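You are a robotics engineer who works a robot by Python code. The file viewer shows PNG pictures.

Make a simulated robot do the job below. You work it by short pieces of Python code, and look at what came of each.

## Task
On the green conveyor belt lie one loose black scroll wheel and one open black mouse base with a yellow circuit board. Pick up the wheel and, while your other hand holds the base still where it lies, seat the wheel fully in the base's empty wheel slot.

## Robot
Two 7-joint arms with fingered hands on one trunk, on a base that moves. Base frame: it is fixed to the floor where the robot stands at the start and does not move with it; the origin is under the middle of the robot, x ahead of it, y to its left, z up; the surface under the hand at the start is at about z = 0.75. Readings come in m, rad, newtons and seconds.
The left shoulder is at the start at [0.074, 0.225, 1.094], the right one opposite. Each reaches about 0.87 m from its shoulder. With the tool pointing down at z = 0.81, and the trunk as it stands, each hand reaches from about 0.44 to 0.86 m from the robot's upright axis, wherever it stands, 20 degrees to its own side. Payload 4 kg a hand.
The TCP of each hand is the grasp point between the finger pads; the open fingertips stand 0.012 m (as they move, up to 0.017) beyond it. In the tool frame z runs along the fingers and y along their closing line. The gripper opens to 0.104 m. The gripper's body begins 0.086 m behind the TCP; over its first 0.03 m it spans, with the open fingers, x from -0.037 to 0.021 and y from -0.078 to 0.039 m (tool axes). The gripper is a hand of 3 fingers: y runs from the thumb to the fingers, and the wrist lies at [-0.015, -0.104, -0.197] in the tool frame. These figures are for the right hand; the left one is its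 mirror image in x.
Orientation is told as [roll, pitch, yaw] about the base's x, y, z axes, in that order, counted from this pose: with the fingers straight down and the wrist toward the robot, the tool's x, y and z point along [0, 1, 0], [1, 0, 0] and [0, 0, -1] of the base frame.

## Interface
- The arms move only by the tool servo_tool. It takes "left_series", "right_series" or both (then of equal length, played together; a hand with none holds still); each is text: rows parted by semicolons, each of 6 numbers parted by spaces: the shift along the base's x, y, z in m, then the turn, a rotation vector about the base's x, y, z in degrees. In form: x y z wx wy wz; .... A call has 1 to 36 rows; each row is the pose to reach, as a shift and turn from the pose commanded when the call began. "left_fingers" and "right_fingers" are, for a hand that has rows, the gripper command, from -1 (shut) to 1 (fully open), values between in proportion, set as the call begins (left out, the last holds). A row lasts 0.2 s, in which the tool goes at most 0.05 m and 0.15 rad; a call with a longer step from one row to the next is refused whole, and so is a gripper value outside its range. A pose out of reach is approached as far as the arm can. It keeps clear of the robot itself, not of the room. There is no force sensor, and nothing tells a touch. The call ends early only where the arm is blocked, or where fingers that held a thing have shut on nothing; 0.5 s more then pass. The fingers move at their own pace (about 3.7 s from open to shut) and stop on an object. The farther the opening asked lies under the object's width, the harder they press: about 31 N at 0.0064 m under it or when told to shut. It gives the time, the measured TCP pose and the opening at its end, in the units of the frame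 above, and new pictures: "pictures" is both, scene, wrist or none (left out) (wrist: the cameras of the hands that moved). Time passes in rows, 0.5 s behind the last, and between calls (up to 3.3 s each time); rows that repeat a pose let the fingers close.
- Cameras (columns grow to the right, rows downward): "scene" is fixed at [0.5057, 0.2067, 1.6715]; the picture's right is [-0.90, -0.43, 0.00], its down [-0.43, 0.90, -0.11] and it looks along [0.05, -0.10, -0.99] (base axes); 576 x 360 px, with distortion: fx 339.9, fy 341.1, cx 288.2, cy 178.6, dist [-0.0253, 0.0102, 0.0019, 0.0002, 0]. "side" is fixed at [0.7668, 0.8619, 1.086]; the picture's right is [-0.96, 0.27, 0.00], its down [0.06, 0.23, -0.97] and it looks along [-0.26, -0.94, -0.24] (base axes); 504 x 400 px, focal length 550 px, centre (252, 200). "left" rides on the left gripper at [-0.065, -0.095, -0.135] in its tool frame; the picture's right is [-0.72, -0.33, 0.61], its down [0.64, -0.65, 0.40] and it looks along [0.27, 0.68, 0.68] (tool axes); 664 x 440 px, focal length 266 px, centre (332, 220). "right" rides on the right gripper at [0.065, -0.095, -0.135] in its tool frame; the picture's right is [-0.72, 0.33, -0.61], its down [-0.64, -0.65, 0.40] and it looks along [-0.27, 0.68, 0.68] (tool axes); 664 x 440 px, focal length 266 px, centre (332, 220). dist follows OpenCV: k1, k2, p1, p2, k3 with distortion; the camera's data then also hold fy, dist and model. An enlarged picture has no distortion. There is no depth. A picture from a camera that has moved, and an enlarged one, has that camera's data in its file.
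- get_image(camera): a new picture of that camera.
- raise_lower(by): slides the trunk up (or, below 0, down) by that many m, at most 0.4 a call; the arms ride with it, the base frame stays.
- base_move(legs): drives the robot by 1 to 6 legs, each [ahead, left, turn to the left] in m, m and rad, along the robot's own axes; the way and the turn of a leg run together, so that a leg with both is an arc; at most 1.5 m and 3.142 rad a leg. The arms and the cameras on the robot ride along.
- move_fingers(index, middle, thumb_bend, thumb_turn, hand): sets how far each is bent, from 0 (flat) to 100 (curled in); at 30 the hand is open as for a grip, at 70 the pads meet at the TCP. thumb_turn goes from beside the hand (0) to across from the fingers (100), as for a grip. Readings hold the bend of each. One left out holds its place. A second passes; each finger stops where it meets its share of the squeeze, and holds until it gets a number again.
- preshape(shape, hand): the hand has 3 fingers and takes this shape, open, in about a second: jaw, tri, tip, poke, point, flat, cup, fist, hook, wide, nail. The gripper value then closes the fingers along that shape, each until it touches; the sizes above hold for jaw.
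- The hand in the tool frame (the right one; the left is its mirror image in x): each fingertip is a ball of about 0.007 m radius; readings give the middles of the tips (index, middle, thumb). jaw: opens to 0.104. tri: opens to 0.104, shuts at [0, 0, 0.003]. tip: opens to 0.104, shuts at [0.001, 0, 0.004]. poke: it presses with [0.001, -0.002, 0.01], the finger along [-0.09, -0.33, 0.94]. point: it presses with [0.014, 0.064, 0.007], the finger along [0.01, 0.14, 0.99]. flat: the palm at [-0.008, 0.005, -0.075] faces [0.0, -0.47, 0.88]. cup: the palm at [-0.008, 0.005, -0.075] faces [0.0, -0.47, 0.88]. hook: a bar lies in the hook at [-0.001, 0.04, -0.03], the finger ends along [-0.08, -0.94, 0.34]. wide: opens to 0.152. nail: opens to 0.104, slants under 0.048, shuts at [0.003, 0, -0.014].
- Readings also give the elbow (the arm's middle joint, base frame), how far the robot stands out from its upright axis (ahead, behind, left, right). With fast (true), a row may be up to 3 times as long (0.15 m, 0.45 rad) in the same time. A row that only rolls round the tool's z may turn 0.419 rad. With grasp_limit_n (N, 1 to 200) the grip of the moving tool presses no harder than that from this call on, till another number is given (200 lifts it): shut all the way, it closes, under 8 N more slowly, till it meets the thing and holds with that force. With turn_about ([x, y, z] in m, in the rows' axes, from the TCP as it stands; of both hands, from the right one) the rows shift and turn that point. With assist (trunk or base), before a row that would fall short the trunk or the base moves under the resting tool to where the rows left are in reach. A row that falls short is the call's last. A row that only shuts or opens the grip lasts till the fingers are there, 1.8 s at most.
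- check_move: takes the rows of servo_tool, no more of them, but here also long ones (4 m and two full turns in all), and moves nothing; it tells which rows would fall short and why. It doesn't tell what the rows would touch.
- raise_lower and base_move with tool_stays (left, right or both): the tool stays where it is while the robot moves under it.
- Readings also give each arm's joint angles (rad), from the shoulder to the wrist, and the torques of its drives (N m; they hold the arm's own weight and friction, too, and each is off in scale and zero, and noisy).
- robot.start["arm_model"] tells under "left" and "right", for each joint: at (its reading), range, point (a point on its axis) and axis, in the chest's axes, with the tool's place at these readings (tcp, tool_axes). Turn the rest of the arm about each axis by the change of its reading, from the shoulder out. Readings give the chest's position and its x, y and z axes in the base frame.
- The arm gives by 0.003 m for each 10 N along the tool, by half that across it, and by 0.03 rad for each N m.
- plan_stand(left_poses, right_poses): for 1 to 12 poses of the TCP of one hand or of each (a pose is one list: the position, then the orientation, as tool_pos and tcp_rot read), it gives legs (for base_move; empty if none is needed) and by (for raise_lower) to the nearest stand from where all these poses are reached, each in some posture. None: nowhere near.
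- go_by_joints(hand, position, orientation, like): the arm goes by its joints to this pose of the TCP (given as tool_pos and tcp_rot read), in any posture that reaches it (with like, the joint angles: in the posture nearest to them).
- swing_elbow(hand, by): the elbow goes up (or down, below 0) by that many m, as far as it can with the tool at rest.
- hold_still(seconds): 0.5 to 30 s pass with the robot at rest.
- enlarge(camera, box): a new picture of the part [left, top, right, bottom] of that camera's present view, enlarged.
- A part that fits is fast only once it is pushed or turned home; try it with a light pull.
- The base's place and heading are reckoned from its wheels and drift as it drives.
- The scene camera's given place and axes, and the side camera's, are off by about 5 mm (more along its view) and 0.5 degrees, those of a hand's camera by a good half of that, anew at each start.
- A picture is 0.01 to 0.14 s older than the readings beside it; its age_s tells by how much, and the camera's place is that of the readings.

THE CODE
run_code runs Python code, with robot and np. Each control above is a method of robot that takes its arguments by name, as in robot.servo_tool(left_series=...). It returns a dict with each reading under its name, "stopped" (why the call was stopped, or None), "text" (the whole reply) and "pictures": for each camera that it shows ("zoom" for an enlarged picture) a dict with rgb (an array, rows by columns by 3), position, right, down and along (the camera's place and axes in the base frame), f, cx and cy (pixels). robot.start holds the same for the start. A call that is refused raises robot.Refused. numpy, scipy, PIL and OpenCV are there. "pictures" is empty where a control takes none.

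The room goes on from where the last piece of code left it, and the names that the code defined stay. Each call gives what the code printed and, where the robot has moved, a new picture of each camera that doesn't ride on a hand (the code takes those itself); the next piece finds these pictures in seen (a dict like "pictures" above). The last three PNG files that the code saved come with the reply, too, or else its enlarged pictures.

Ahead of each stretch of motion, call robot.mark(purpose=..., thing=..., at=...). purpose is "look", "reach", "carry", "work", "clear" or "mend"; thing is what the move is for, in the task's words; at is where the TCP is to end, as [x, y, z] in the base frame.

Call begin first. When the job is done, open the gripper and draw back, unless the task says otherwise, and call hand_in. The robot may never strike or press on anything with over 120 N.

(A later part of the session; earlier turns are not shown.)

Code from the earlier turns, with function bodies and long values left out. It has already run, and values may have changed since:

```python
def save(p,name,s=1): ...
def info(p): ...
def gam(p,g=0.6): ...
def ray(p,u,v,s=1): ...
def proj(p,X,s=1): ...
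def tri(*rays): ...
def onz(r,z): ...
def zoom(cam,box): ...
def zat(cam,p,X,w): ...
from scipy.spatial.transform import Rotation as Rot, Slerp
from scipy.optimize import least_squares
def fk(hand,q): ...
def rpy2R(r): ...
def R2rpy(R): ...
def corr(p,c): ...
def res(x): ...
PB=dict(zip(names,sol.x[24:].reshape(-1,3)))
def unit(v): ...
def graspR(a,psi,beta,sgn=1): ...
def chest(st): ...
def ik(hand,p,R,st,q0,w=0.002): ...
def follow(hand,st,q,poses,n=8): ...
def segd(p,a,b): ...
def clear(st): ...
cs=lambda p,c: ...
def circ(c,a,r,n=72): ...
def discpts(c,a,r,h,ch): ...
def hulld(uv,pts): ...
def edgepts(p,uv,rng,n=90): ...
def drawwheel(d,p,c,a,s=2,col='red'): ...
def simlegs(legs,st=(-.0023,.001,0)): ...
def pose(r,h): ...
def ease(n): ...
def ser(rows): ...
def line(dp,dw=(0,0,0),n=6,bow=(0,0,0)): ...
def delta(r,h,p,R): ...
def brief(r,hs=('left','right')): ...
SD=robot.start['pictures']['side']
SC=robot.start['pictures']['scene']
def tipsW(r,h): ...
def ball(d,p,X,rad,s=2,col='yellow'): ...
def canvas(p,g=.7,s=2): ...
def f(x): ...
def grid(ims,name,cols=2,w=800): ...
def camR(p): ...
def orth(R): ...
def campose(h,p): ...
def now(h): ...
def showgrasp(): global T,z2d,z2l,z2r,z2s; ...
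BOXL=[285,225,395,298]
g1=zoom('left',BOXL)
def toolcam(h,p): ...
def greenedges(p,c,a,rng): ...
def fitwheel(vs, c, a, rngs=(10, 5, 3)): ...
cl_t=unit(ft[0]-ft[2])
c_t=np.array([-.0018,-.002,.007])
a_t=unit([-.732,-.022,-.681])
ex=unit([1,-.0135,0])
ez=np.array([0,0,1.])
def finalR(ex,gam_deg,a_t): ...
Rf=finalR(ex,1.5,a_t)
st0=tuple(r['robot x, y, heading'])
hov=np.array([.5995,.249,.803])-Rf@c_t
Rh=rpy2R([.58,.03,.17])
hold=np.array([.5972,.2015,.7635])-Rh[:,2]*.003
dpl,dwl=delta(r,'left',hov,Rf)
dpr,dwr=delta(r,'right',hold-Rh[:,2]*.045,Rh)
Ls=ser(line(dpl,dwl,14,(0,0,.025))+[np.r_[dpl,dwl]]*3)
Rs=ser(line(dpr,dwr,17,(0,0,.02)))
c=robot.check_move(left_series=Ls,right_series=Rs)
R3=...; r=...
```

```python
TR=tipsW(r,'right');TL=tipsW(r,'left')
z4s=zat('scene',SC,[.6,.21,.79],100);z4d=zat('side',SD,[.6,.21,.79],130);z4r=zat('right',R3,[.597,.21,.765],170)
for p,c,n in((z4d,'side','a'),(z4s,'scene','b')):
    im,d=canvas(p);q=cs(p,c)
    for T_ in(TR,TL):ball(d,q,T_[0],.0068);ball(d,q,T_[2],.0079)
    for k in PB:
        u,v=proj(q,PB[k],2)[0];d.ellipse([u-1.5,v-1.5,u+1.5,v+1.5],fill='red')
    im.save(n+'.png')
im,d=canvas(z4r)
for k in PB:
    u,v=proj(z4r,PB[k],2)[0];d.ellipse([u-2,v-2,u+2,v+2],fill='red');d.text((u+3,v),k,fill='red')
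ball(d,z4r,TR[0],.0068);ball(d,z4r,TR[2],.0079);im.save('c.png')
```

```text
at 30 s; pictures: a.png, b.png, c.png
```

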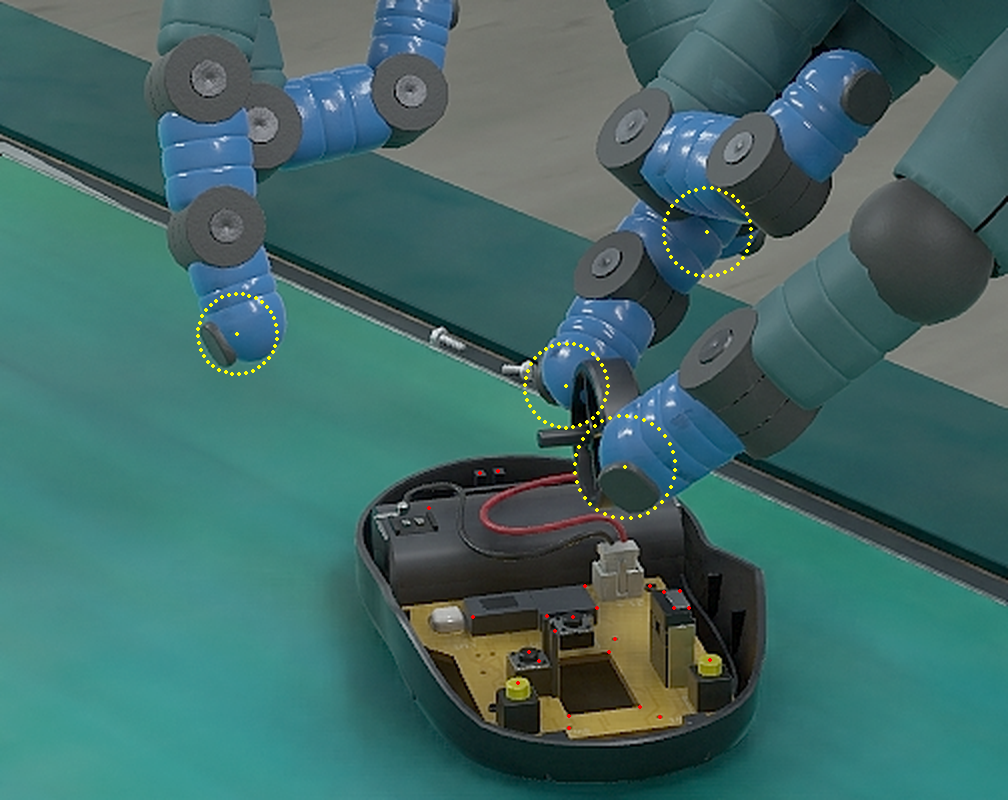

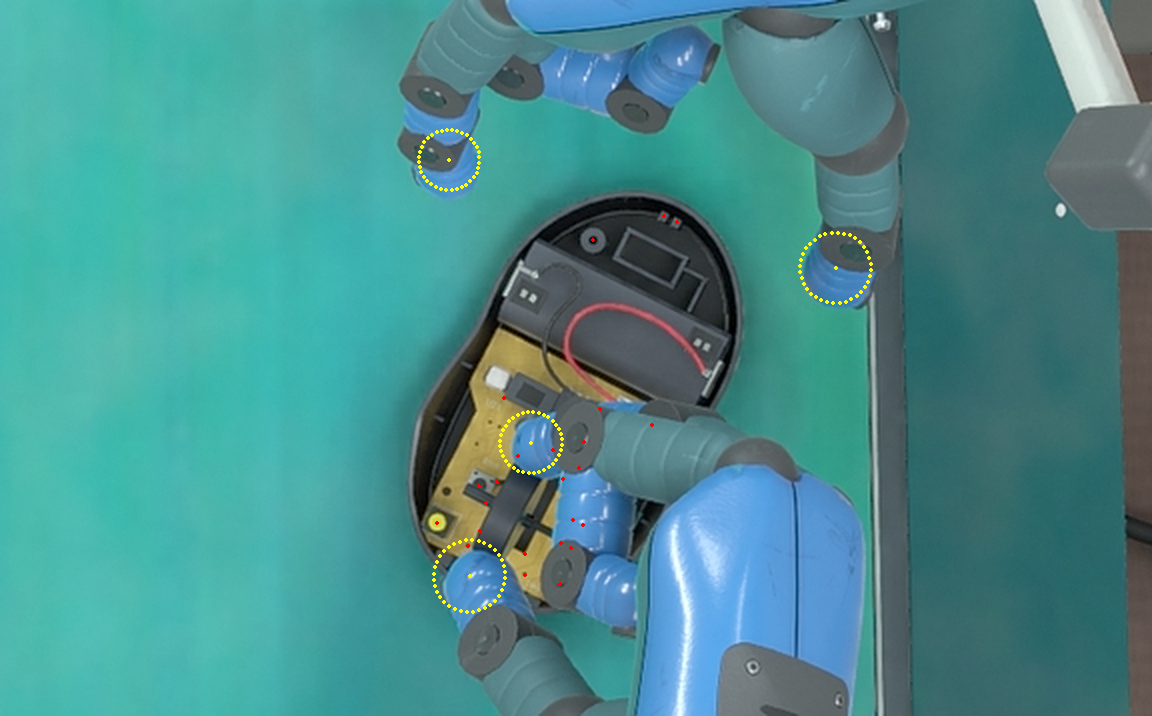

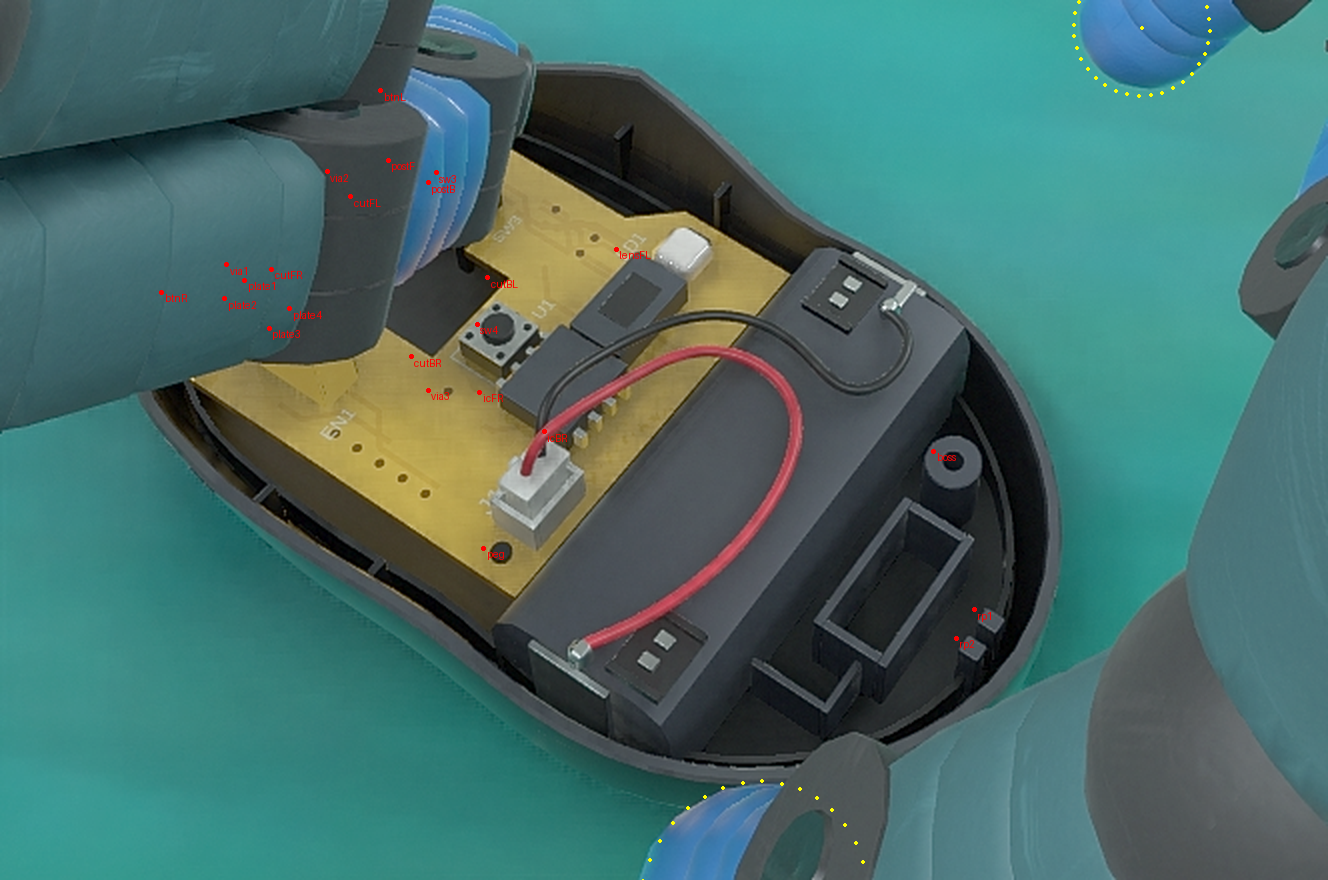

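```python
Bi,e=tri(ray(cs(z4d,'side'),247,323,2),ray(cs(z4s,'scene'),447,167,2));OFR=Bi-TR[0];print(OFR*1e3,e,(onz(ray(cs(z4s,'scene'),838,274,2),TR[2][2]+OFR[2])-TR[2])*1e3)
clr=unit(TR[0]-TR[2]);M=(TR[0]+TR[2])/2+.00055*clr+OFR
dp=np.array([.5972,.2022,.7632])-M;print(dp)
robot.mark(purpose='reach',thing='mouse base',at=list(pose(r,'right')[0]+dp))
r=robot.servo_tool(right_series=ser(line(dp,n=8)),pictures='wrist');brief(r,['right']);R4=r['pictures']['right']
TR=tipsW(r,'right')+OFR
z5s=zat('scene',SC,[.6,.21,.77],90);z5d=zat('side',SD,[.6,.21,.775],100);z5r=zat('right',R4,[.597,.215,.765],220)
for p,c,n in((z5d,'side','a'),(z5s,'scene','b')):
    im,d=canvas(p);q=cs(p,c);ball(d,q,TR[0],.0068);ball(d,q,TR[2],.0079);im.save(n+'.png')
canvas(z5r)[0].save('c.png')
```

```text
[-1.0272  1.8611  2.6479] [np.float64(0.0002905994254687484), np.float64(0.00029059942546873994)] [-1.2716  1.1686  2.6479]
[-0.002   0.0232 -0.0412]
t 32.2 stopped None chest [0.0634, 0.0631, 1.096]
right [0.6011, 0.2008, 0.763] [0.579, 0.028, 0.168] w 0.0764 [40.0, 93.0, 42.0, 100.0] [[0.0, 0.0447, 0.0043], [-0.0091, -0.0021, -0.047], [-0.0001, -0.0461, 0.0033]] 
  q [0.787, 0.621, -1.045, 1.827, -2.644, 0.946, -1.599] tq [14.46, 4.67, 8.04, 3.33, -0.61, -0.4, 0.33] elbow [0.4284, -0.2438, 0.9225]
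at 32 s; pictures: scene, side, a.png, b.png, c.png
```

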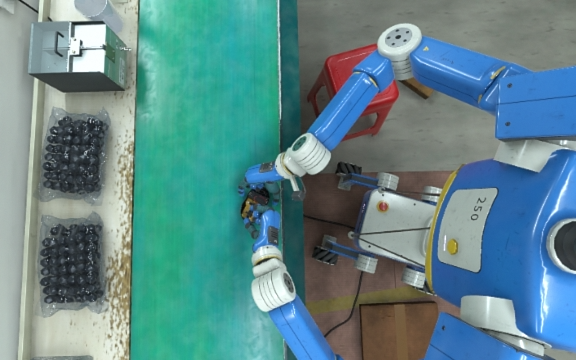

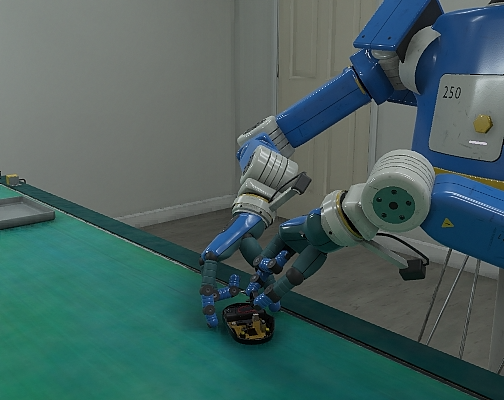

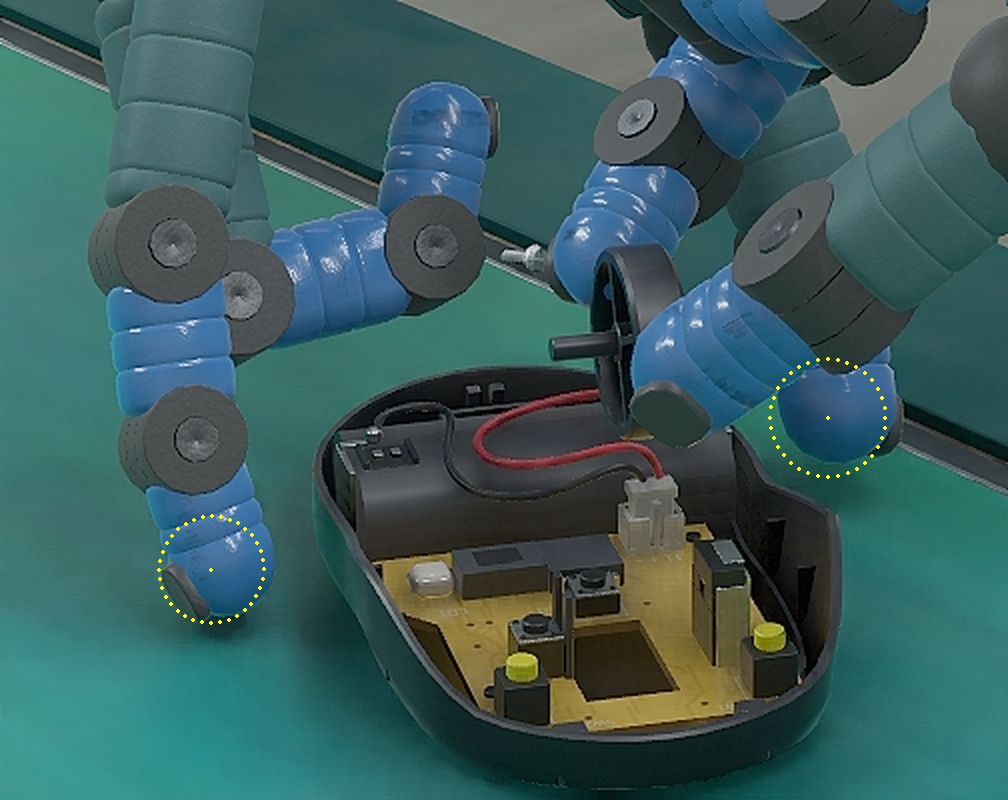

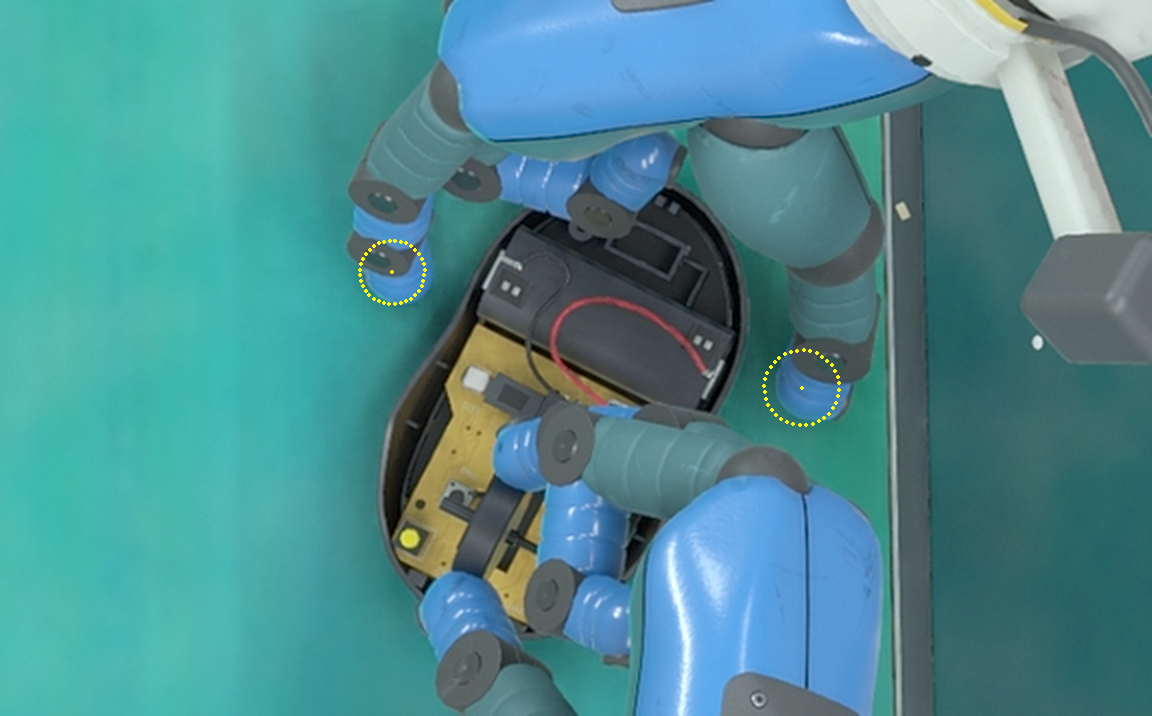

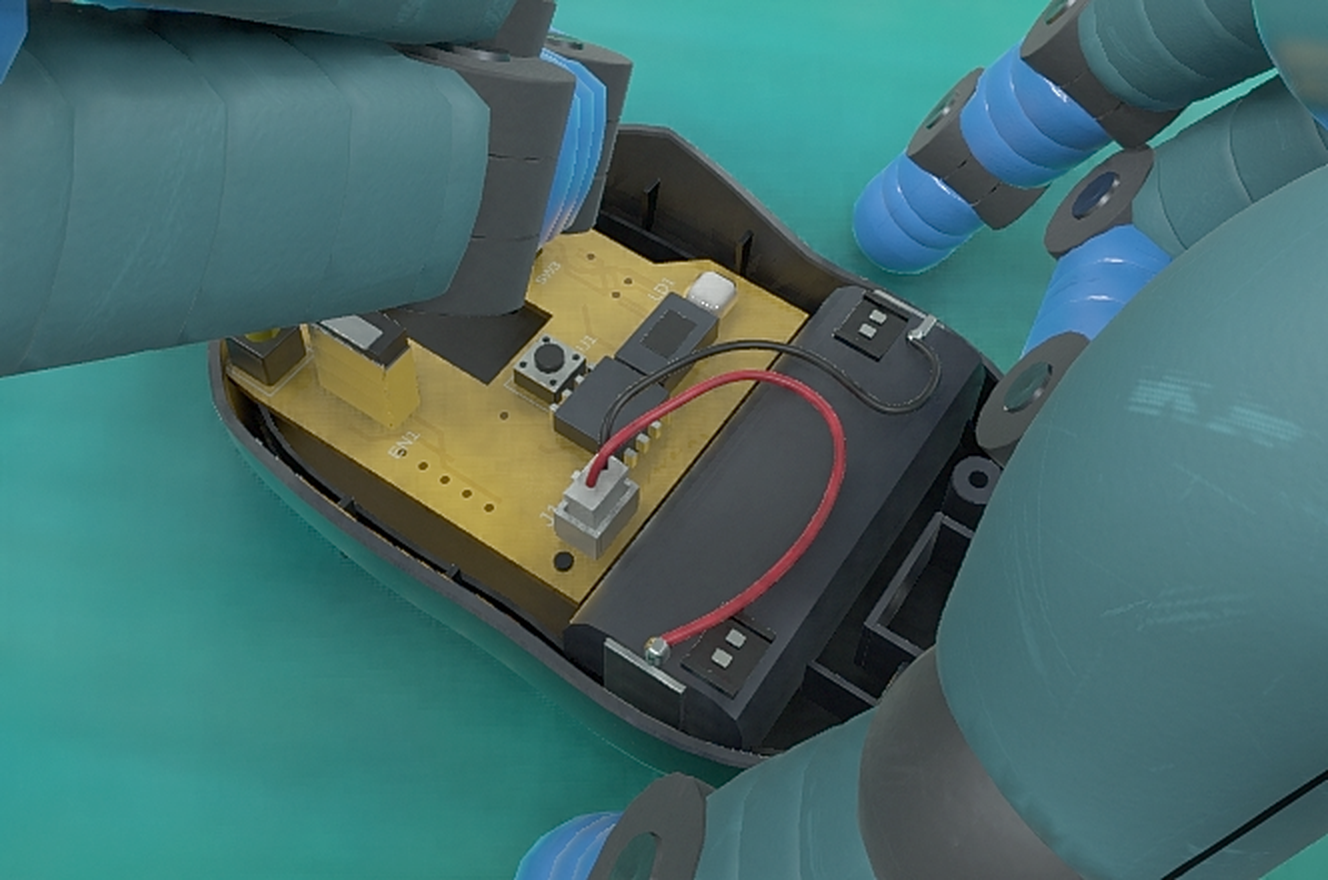

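```python
for a_,b_ in(((221,563),(395,273)),((836,405),(811,386))):print(tri(ray(cs(z5d,'side'),*a_,2),ray(cs(z5s,'scene'),*b_,2)))
print(TR)
```

```text
(array([0.6427, 0.2124, 0.7616]), [np.float64(0.0002664871442920431), np.float64(0.00026648714429213926)])
(array([0.5527, 0.1955, 0.7653]), [np.float64(8.461038501314894e-05), np.float64(8.46103850131674e-05)])
[[0.6436 0.2124 0.7608]
 [0.6045 0.1696 0.8001]
 [0.5543 0.1966 0.7641]]
at 32 s; pictures: none, as the robot has not moved
```

```python
dp=np.array([-.001,-.0012,-.0007])
robot.mark(purpose='work',thing='mouse base',at=list(pose(r,'right')[0]+dp))
r=robot.servo_tool(right_series=ser([np.r_[dp,0,0,0]]*5),right_fingers=-1,grasp_limit_n=14,pictures='wrist');brief(r);R4=r['pictures']['right']
def drawmouse(d,q,Rm=np.eye(3),tm=np.zeros(3),lab=False):
    for k in PB:
        u,v=proj(q,Rm@(PB[k]-MO)+MO+tm,2)[0];d.ellipse([u-1.5,v-1.5,u+1.5,v+1.5],fill='magenta')
        if lab:d.text((u+3,v),k,fill='magenta')
MO=np.array([.598,.249,.7685])
z6s=zat('scene',SC,[.6,.225,.77],64);z6d=zat('side',SD,[.6,.225,.778],80);z6r=zat('right',R4,[.597,.215,.765],220)
for p,c,n in((z6d,'side','a'),(z6s,'scene','b')):
    im,d=canvas(p);q=cs(p,c);drawmouse(d,q);im.save(n+'.png')
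canvas(z6r)[0].save('c.png')
```

```text
t 33.7 stopped None chest [0.0632, 0.0629, 1.0961]
left [0.5953, 0.2487, 0.8082] [0.75, -0.04, -1.563] w 0.0184 [63.0, 100.0, 62.0, 100.0] [[0.0004, 0.0149, 0.0043], [0.0083, -0.0021, -0.0581], [-0.0008, -0.0178, 0.0023]] 
  q [0.358, 0.742, -0.438, 2.0, 1.134, -0.935, -1.269] tq [12.48, 5.82, 5.96, 5.44, 0.04, 0.85, -0.11] elbow [0.1997, 0.5133, 0.8765]
right [0.5999, 0.1985, 0.7623] [0.578, 0.026, 0.166] w 0.0556 [47.0, 95.0, 50.0, 100.0] [[0.0002, 0.0364, 0.0045], [-0.0088, -0.0027, -0.0498], [-0.0002, -0.034, 0.0027]] 
  q [0.784, 0.627, -1.045, 1.834, -2.648, 0.946, -1.597] tq [13.56, 5.1, 7.33, 2.55, -0.29, -0.09, 0.25] elbow [0.4294, -0.242, 0.9212]
at 34 s; pictures: scene, side, a.png, b.png, c.png
```

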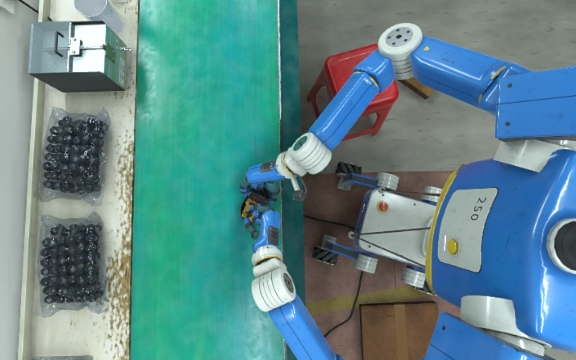

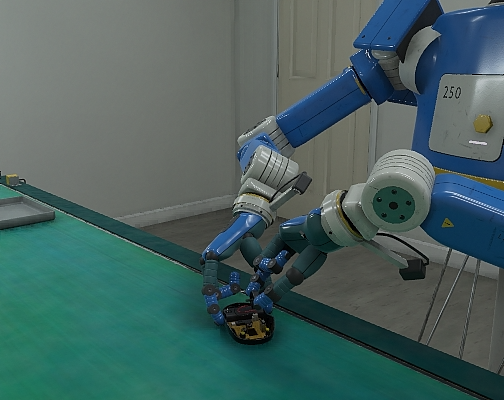

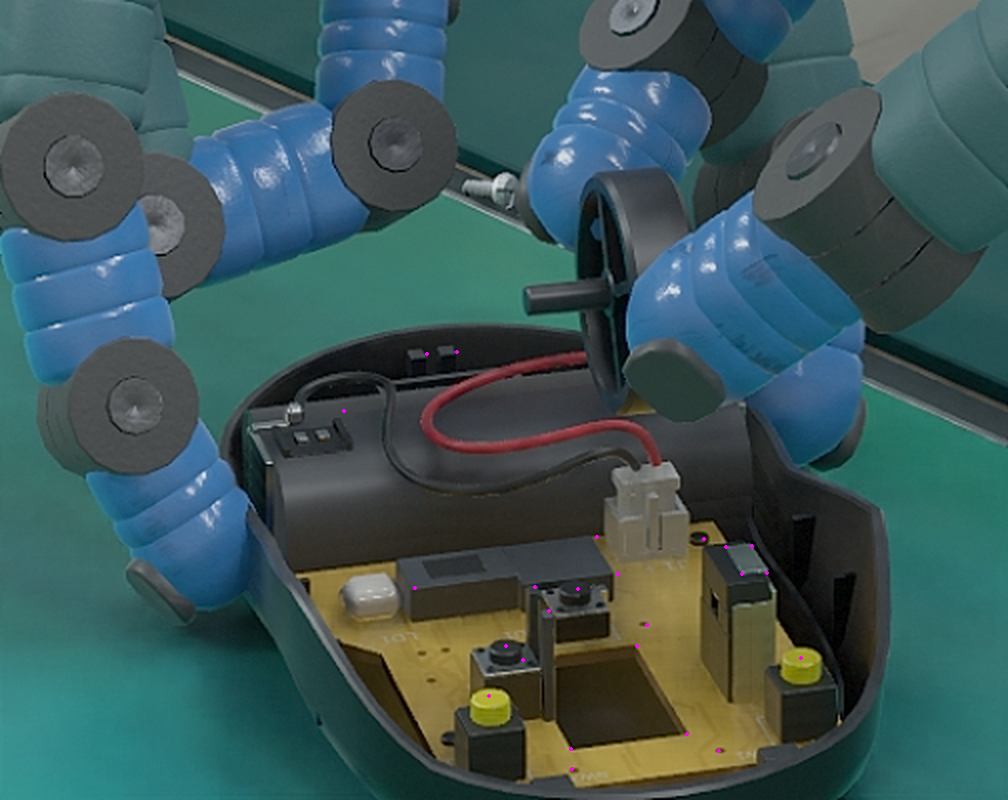

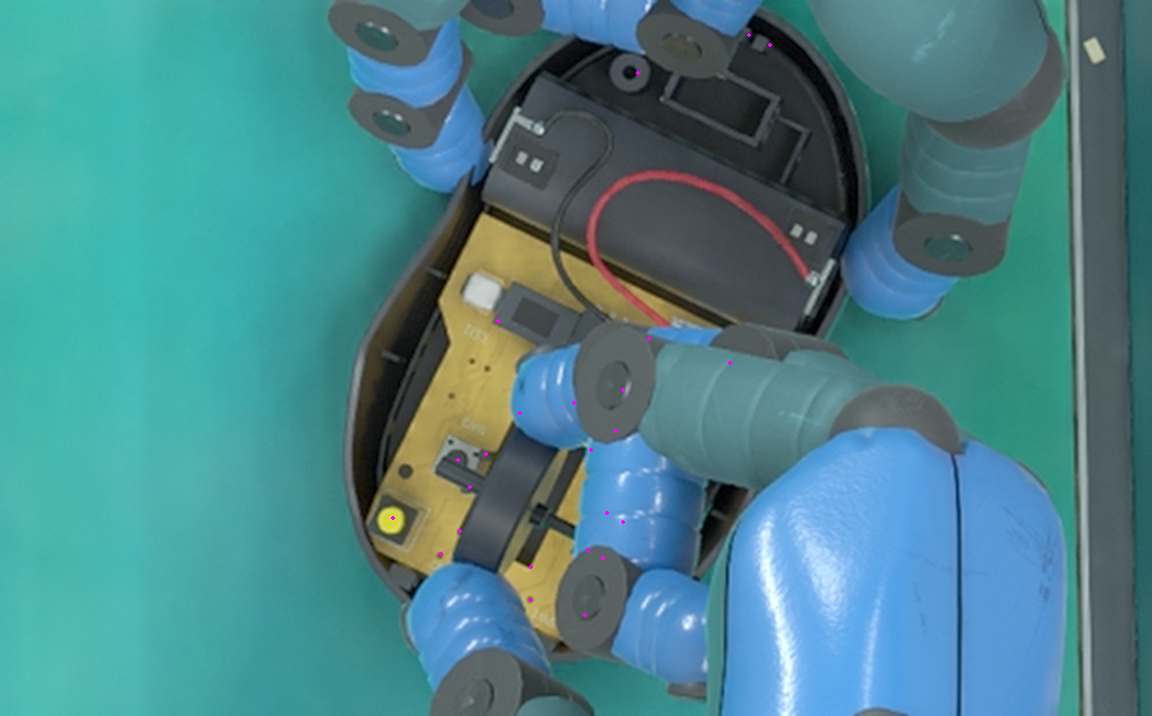

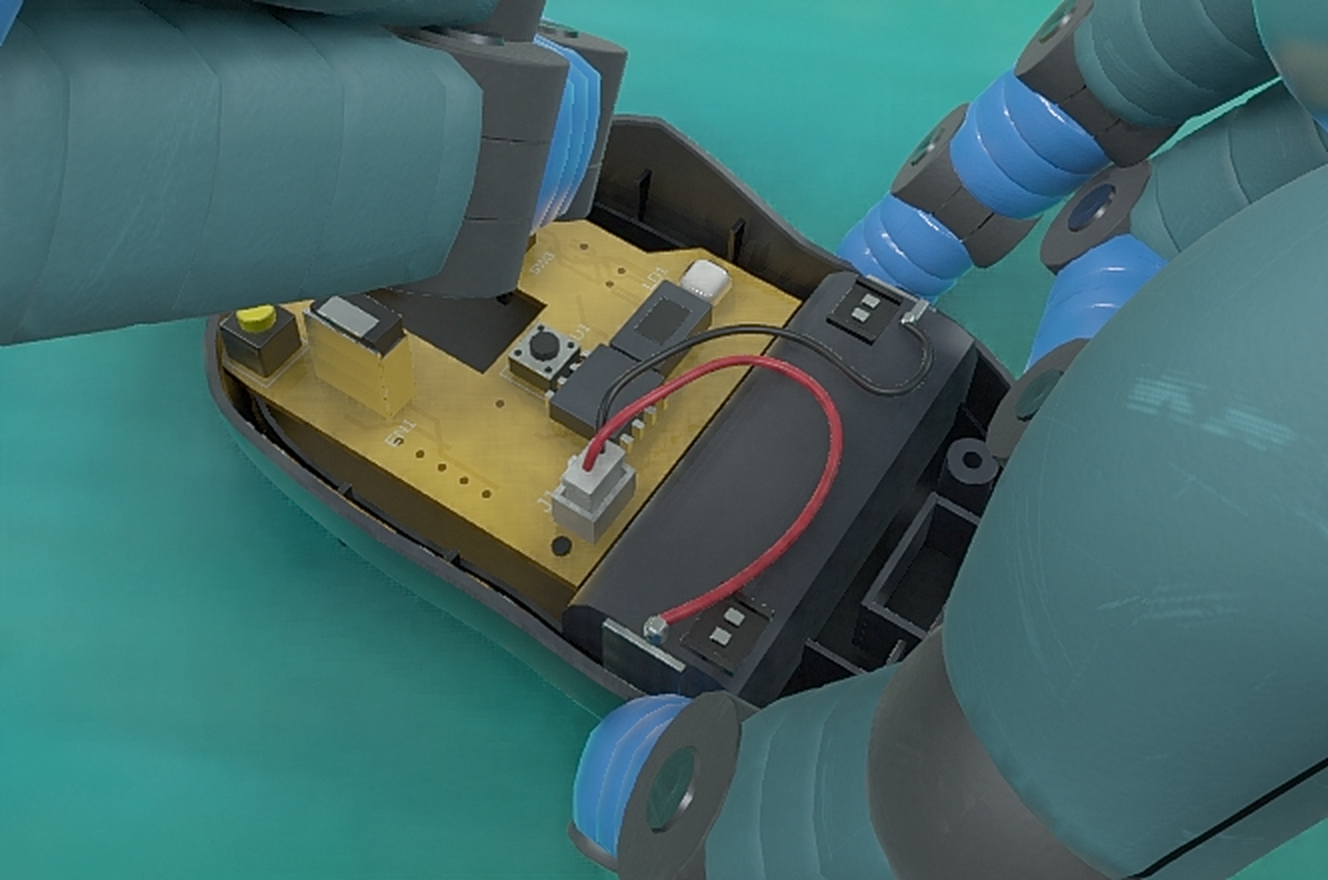

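```python
def zavg(cam,box,n=3):
    ps=[zoom(cam,box) for i in range(n)];p=ps[0];p['rgb']=np.mean([q['rgb'] for q in ps],0);return p
def boxat(p,X,w):
    u,v=proj(p,X)[0];H,W=p['rgb'].shape[:2];h=w*H/W;return[u-w/2,v-h/2,u+w/2,v+h/2]
z7d=zavg('side',boxat(SD,[.598,.249,.782],56));z7s=zavg('scene',boxat(SC,[.598,.249,.78],36));z7l=zavg('left',BOXL)
g1t=toolcam('left',g1);c1_t,a1_t=fitwheel([(g1t,(802,473))],np.array([-.001,-.0022,.0074]),a_t)
canvas(z7d,.55)[0].save('a.png');canvas(z7s,.55)[0].save('b.png')
im,d=canvas(z7l,.55);drawwheel(d,toolcam('left',z7l),c1_t,a1_t);im.save('c.png')
```

```text
[78] 0.18629778646326756 [ 0.1228 -0.0294]
at 34 s; pictures: a.png, b.png, c.png
```

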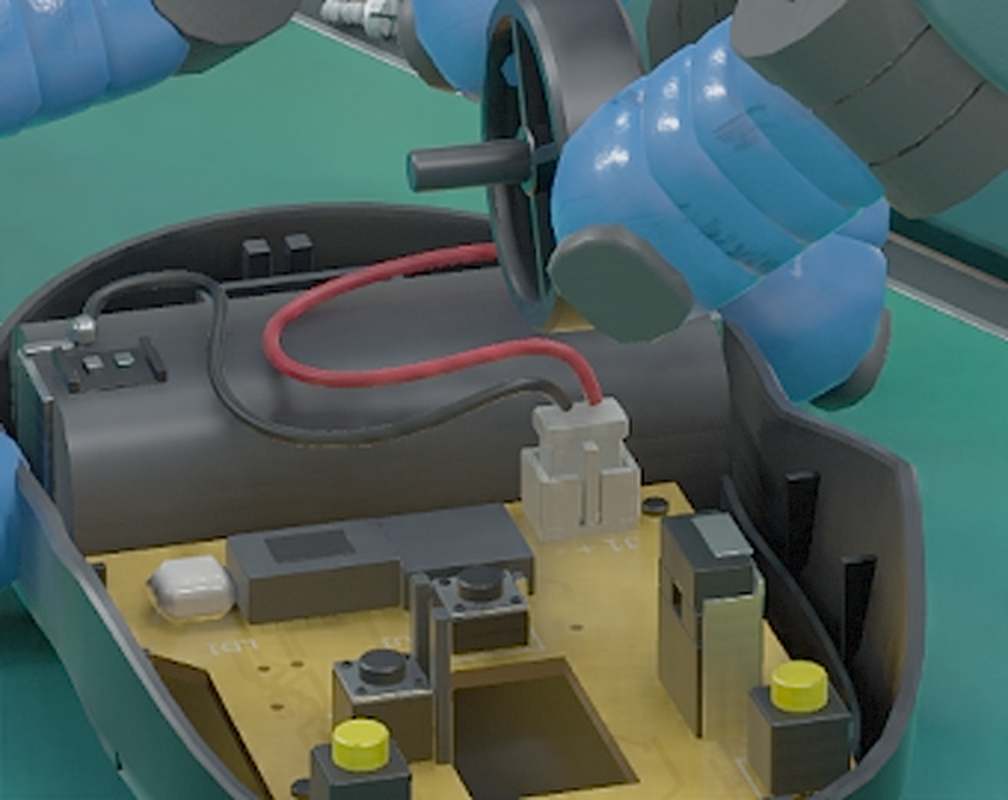

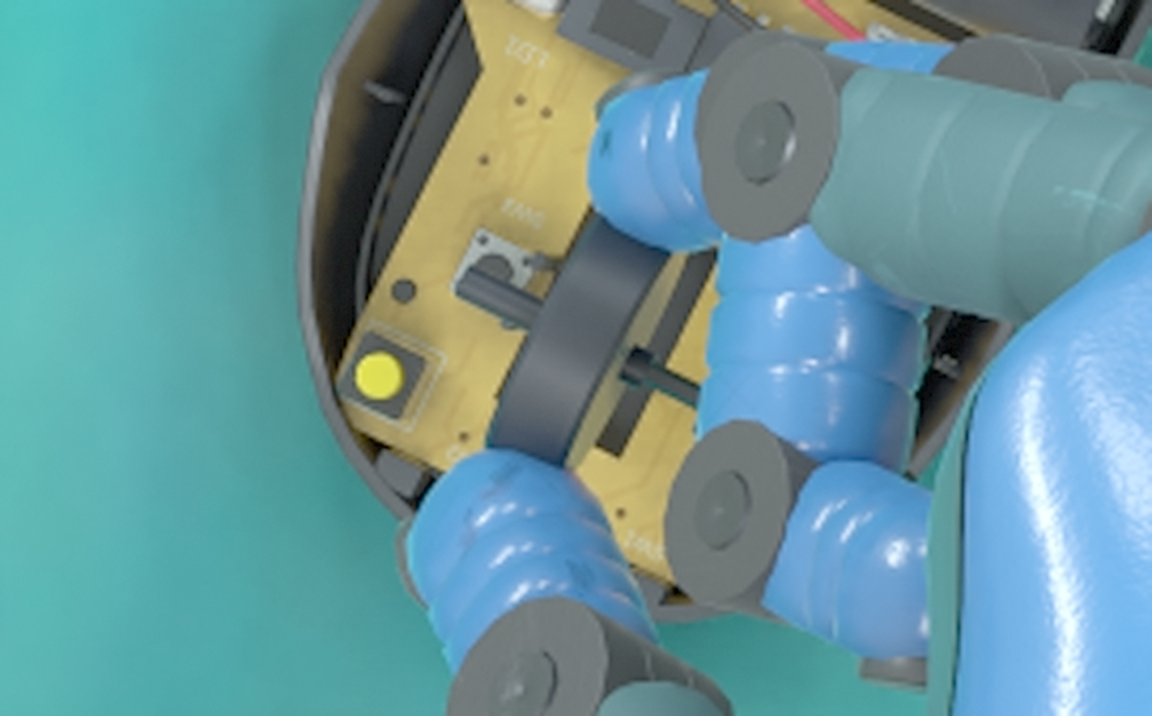

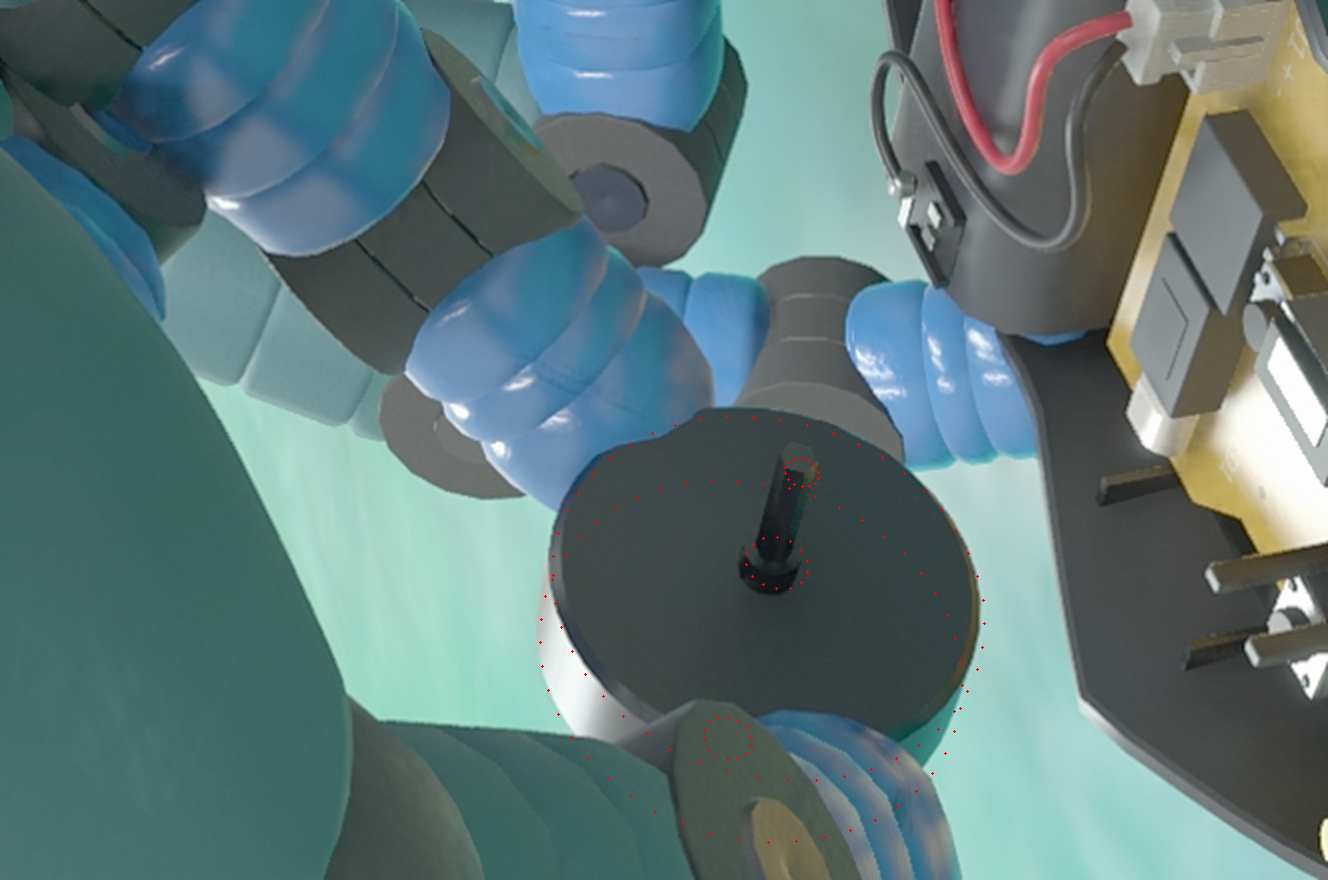

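```python
qd,qs=cs(z7d,'side'),cs(z7s,'scene')
def fitmouse(obs):
    def f(x):
        Rm=Rot.from_rotvec(x[3:]*.02).as_matrix();rr=[]
        for k,q,uv in obs:
            o,d=ray(q,*uv,2);rr+=list(np.cross(Rm@(PB[k]-MO)+MO+x[:3]*1e-3-o,d)/1e-4)
        return np.array(rr+[x[2]/.3,x[3]/.3,x[4]/.3])
    so=least_squares(f,np.zeros(6),loss='soft_l1');print('mouse',so.x[:3],np.degrees(so.x[3:]*.02),np.std(so.fun));return Rot.from_rotvec(so.x[3:]*.02).as_matrix(),so.x[:3]*1e-3
Rm,tm=fitmouse([('btnL',qd,(361,735)),('btnR',qd,(799,675)),('sw3',qd,(382,661)),('sw4',qd,(479,577)),('via3',qd,(577,627)),('peg',qd,(655,504)),('cutBR',qd,(566,657)),('cutFR',qd,(639,781)),('rp1',qd,(256,245)),('rp2',qd,(299,240)),('icFR',qd,(533,553)),
 ('btnL',qs,(379,376)),('via1',qs,(621,513)),('via2',qs,(464,437)),('boss',cs(z6s,'scene'),(630,73))])
ex=Rm@unit([1,-.0135,0]);print(ex)
SE,e=tri(ray(qd,414,171,2),ray(qs,466,281,2));print(SE,e)
n1=np.cross(ray(qd,414,171,2)[1],ray(qd,523,160.5,2)[1]);n2=np.cross(ray(qs,466,281,2)[1],ray(qs,697,394,2)[1]);aw=unit(np.cross(n1,n2));aw*=-np.sign(aw[0]);print(aw)
pp,RR=pose(r,'left');print(RR@a_t,RR@a1_t)
aw=RR@a_t
ims=[]
WS=.0112
for p,q in((z7d,qd),(z7s,qs)):
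    im,d=canvas(p,.55);drawwheel(d,q,SE+aw*WS,aw);drawmouse(d,q,Rm,tm);ims.append(im)
ims[0].save('a.png');ims[1].save('b.png');print(SE+aw*WS)
```

```text
mouse [ 0.1659  0.2219 -0.0139] [-0.2866  0.3321  0.8572] 0.6221251094760476
[ 1.      0.0014 -0.0058]
[0.607  0.2492 0.8037] [np.float64(4.7922231654637224e-05), np.float64(4.792223165469603e-05)]
[-0.9998  0.0018 -0.0186]
[-0.9999  0.0142 -0.0016] [-0.9998  0.0171 -0.0076]
[0.5958 0.2494 0.8037]
at 34 s; pictures: a.png, b.png
```

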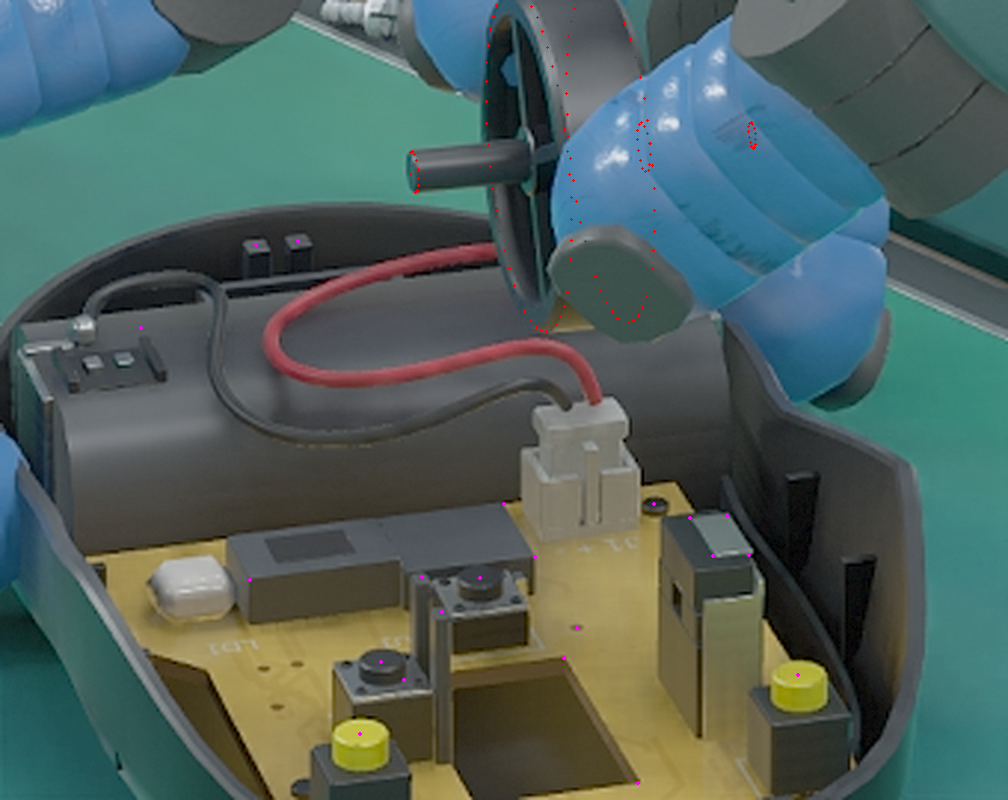

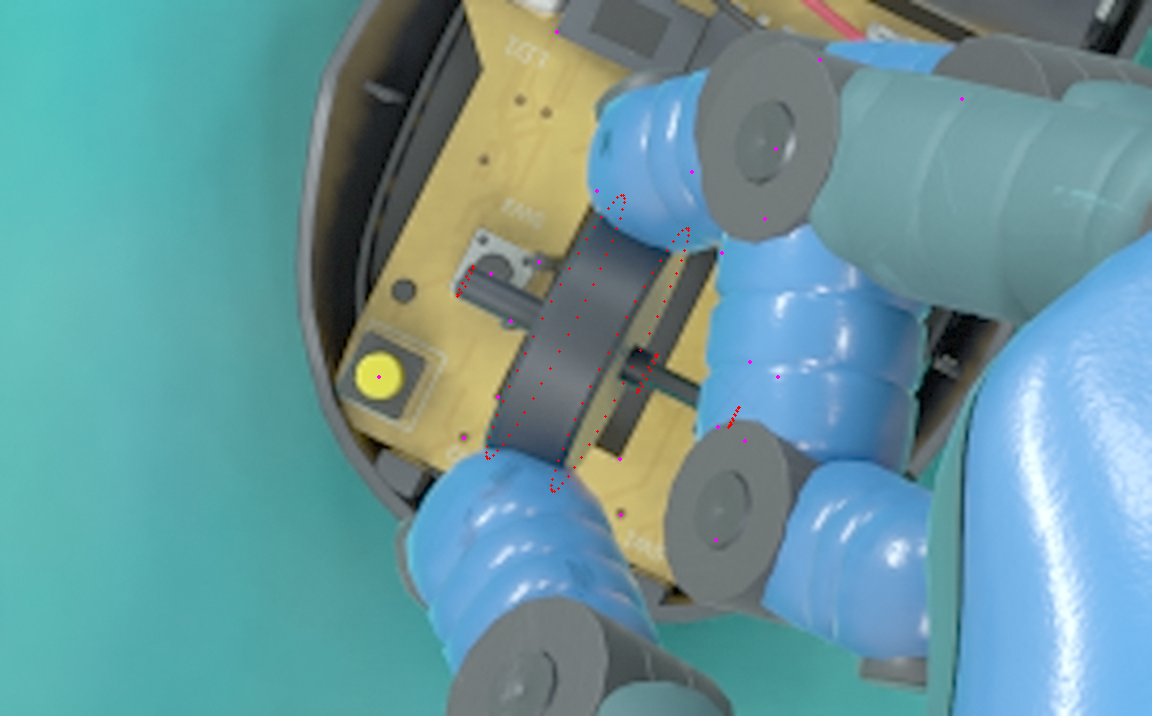

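```python
WS=.0110
cw=SE+aw*WS;dp=np.array([.6001,.2493,.7768])-cw;print(dp)
robot.mark(purpose='carry',thing='scroll wheel',at=list(pp+dp))
r=robot.servo_tool(left_series=ser(line(dp,(0,.5,.4),n=9)));brief(r)
BD=boxat(SD,[.600,.249,.771],40);BS=boxat(SC,[.598,.249,.77],32);BL=[305,232,415,305]
def look():
    global zd,zs,zl,qd,qs
    zd=zavg('side',BD);zs=zavg('scene',BS);zl=zavg('left',BL);qd,qs=cs(zd,'side'),cs(zs,'scene')
    canvas(zd,.55)[0].save('a.png');canvas(zs,.55)[0].save('b.png');canvas(zl,.5)[0].save('c.png')
look()
```

```text
[ 0.0041 -0.0001 -0.0269]
t 35.8 stopped None chest [0.0633, 0.0628, 1.096]
left [0.6024, 0.246, 0.7811] [0.741, -0.046, -1.555] w 0.0184 [63.0, 100.0, 62.0, 100.0] [[0.0004, 0.0149, 0.0043], [0.0083, -0.0021, -0.0581], [-0.0008, -0.0178, 0.0023]] 
  q [0.344, 0.716, -0.469, 1.941, 1.124, -0.894, -1.307] tq [12.01, 5.48, 5.86, 6.13, 0.01, 0.88, -0.06] elbow [0.1965, 0.5036, 0.8666]
right [0.5999, 0.1983, 0.762] [0.578, 0.026, 0.166] w 0.0543 [48.0, 100.0, 50.0, 100.0] [[0.0009, 0.0362, 0.0046], [-0.0091, -0.001, -0.0584], [-0.0003, -0.033, 0.0031]] 
  q [0.784, 0.627, -1.045, 1.834, -2.648, 0.946, -1.597] tq [14.2, 4.25, 7.07, 2.33, -0.32, -0.27, 0.17] elbow [0.4294, -0.242, 0.9212]
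at 36 s; pictures: scene, side, a.png, b.png, c.png
```

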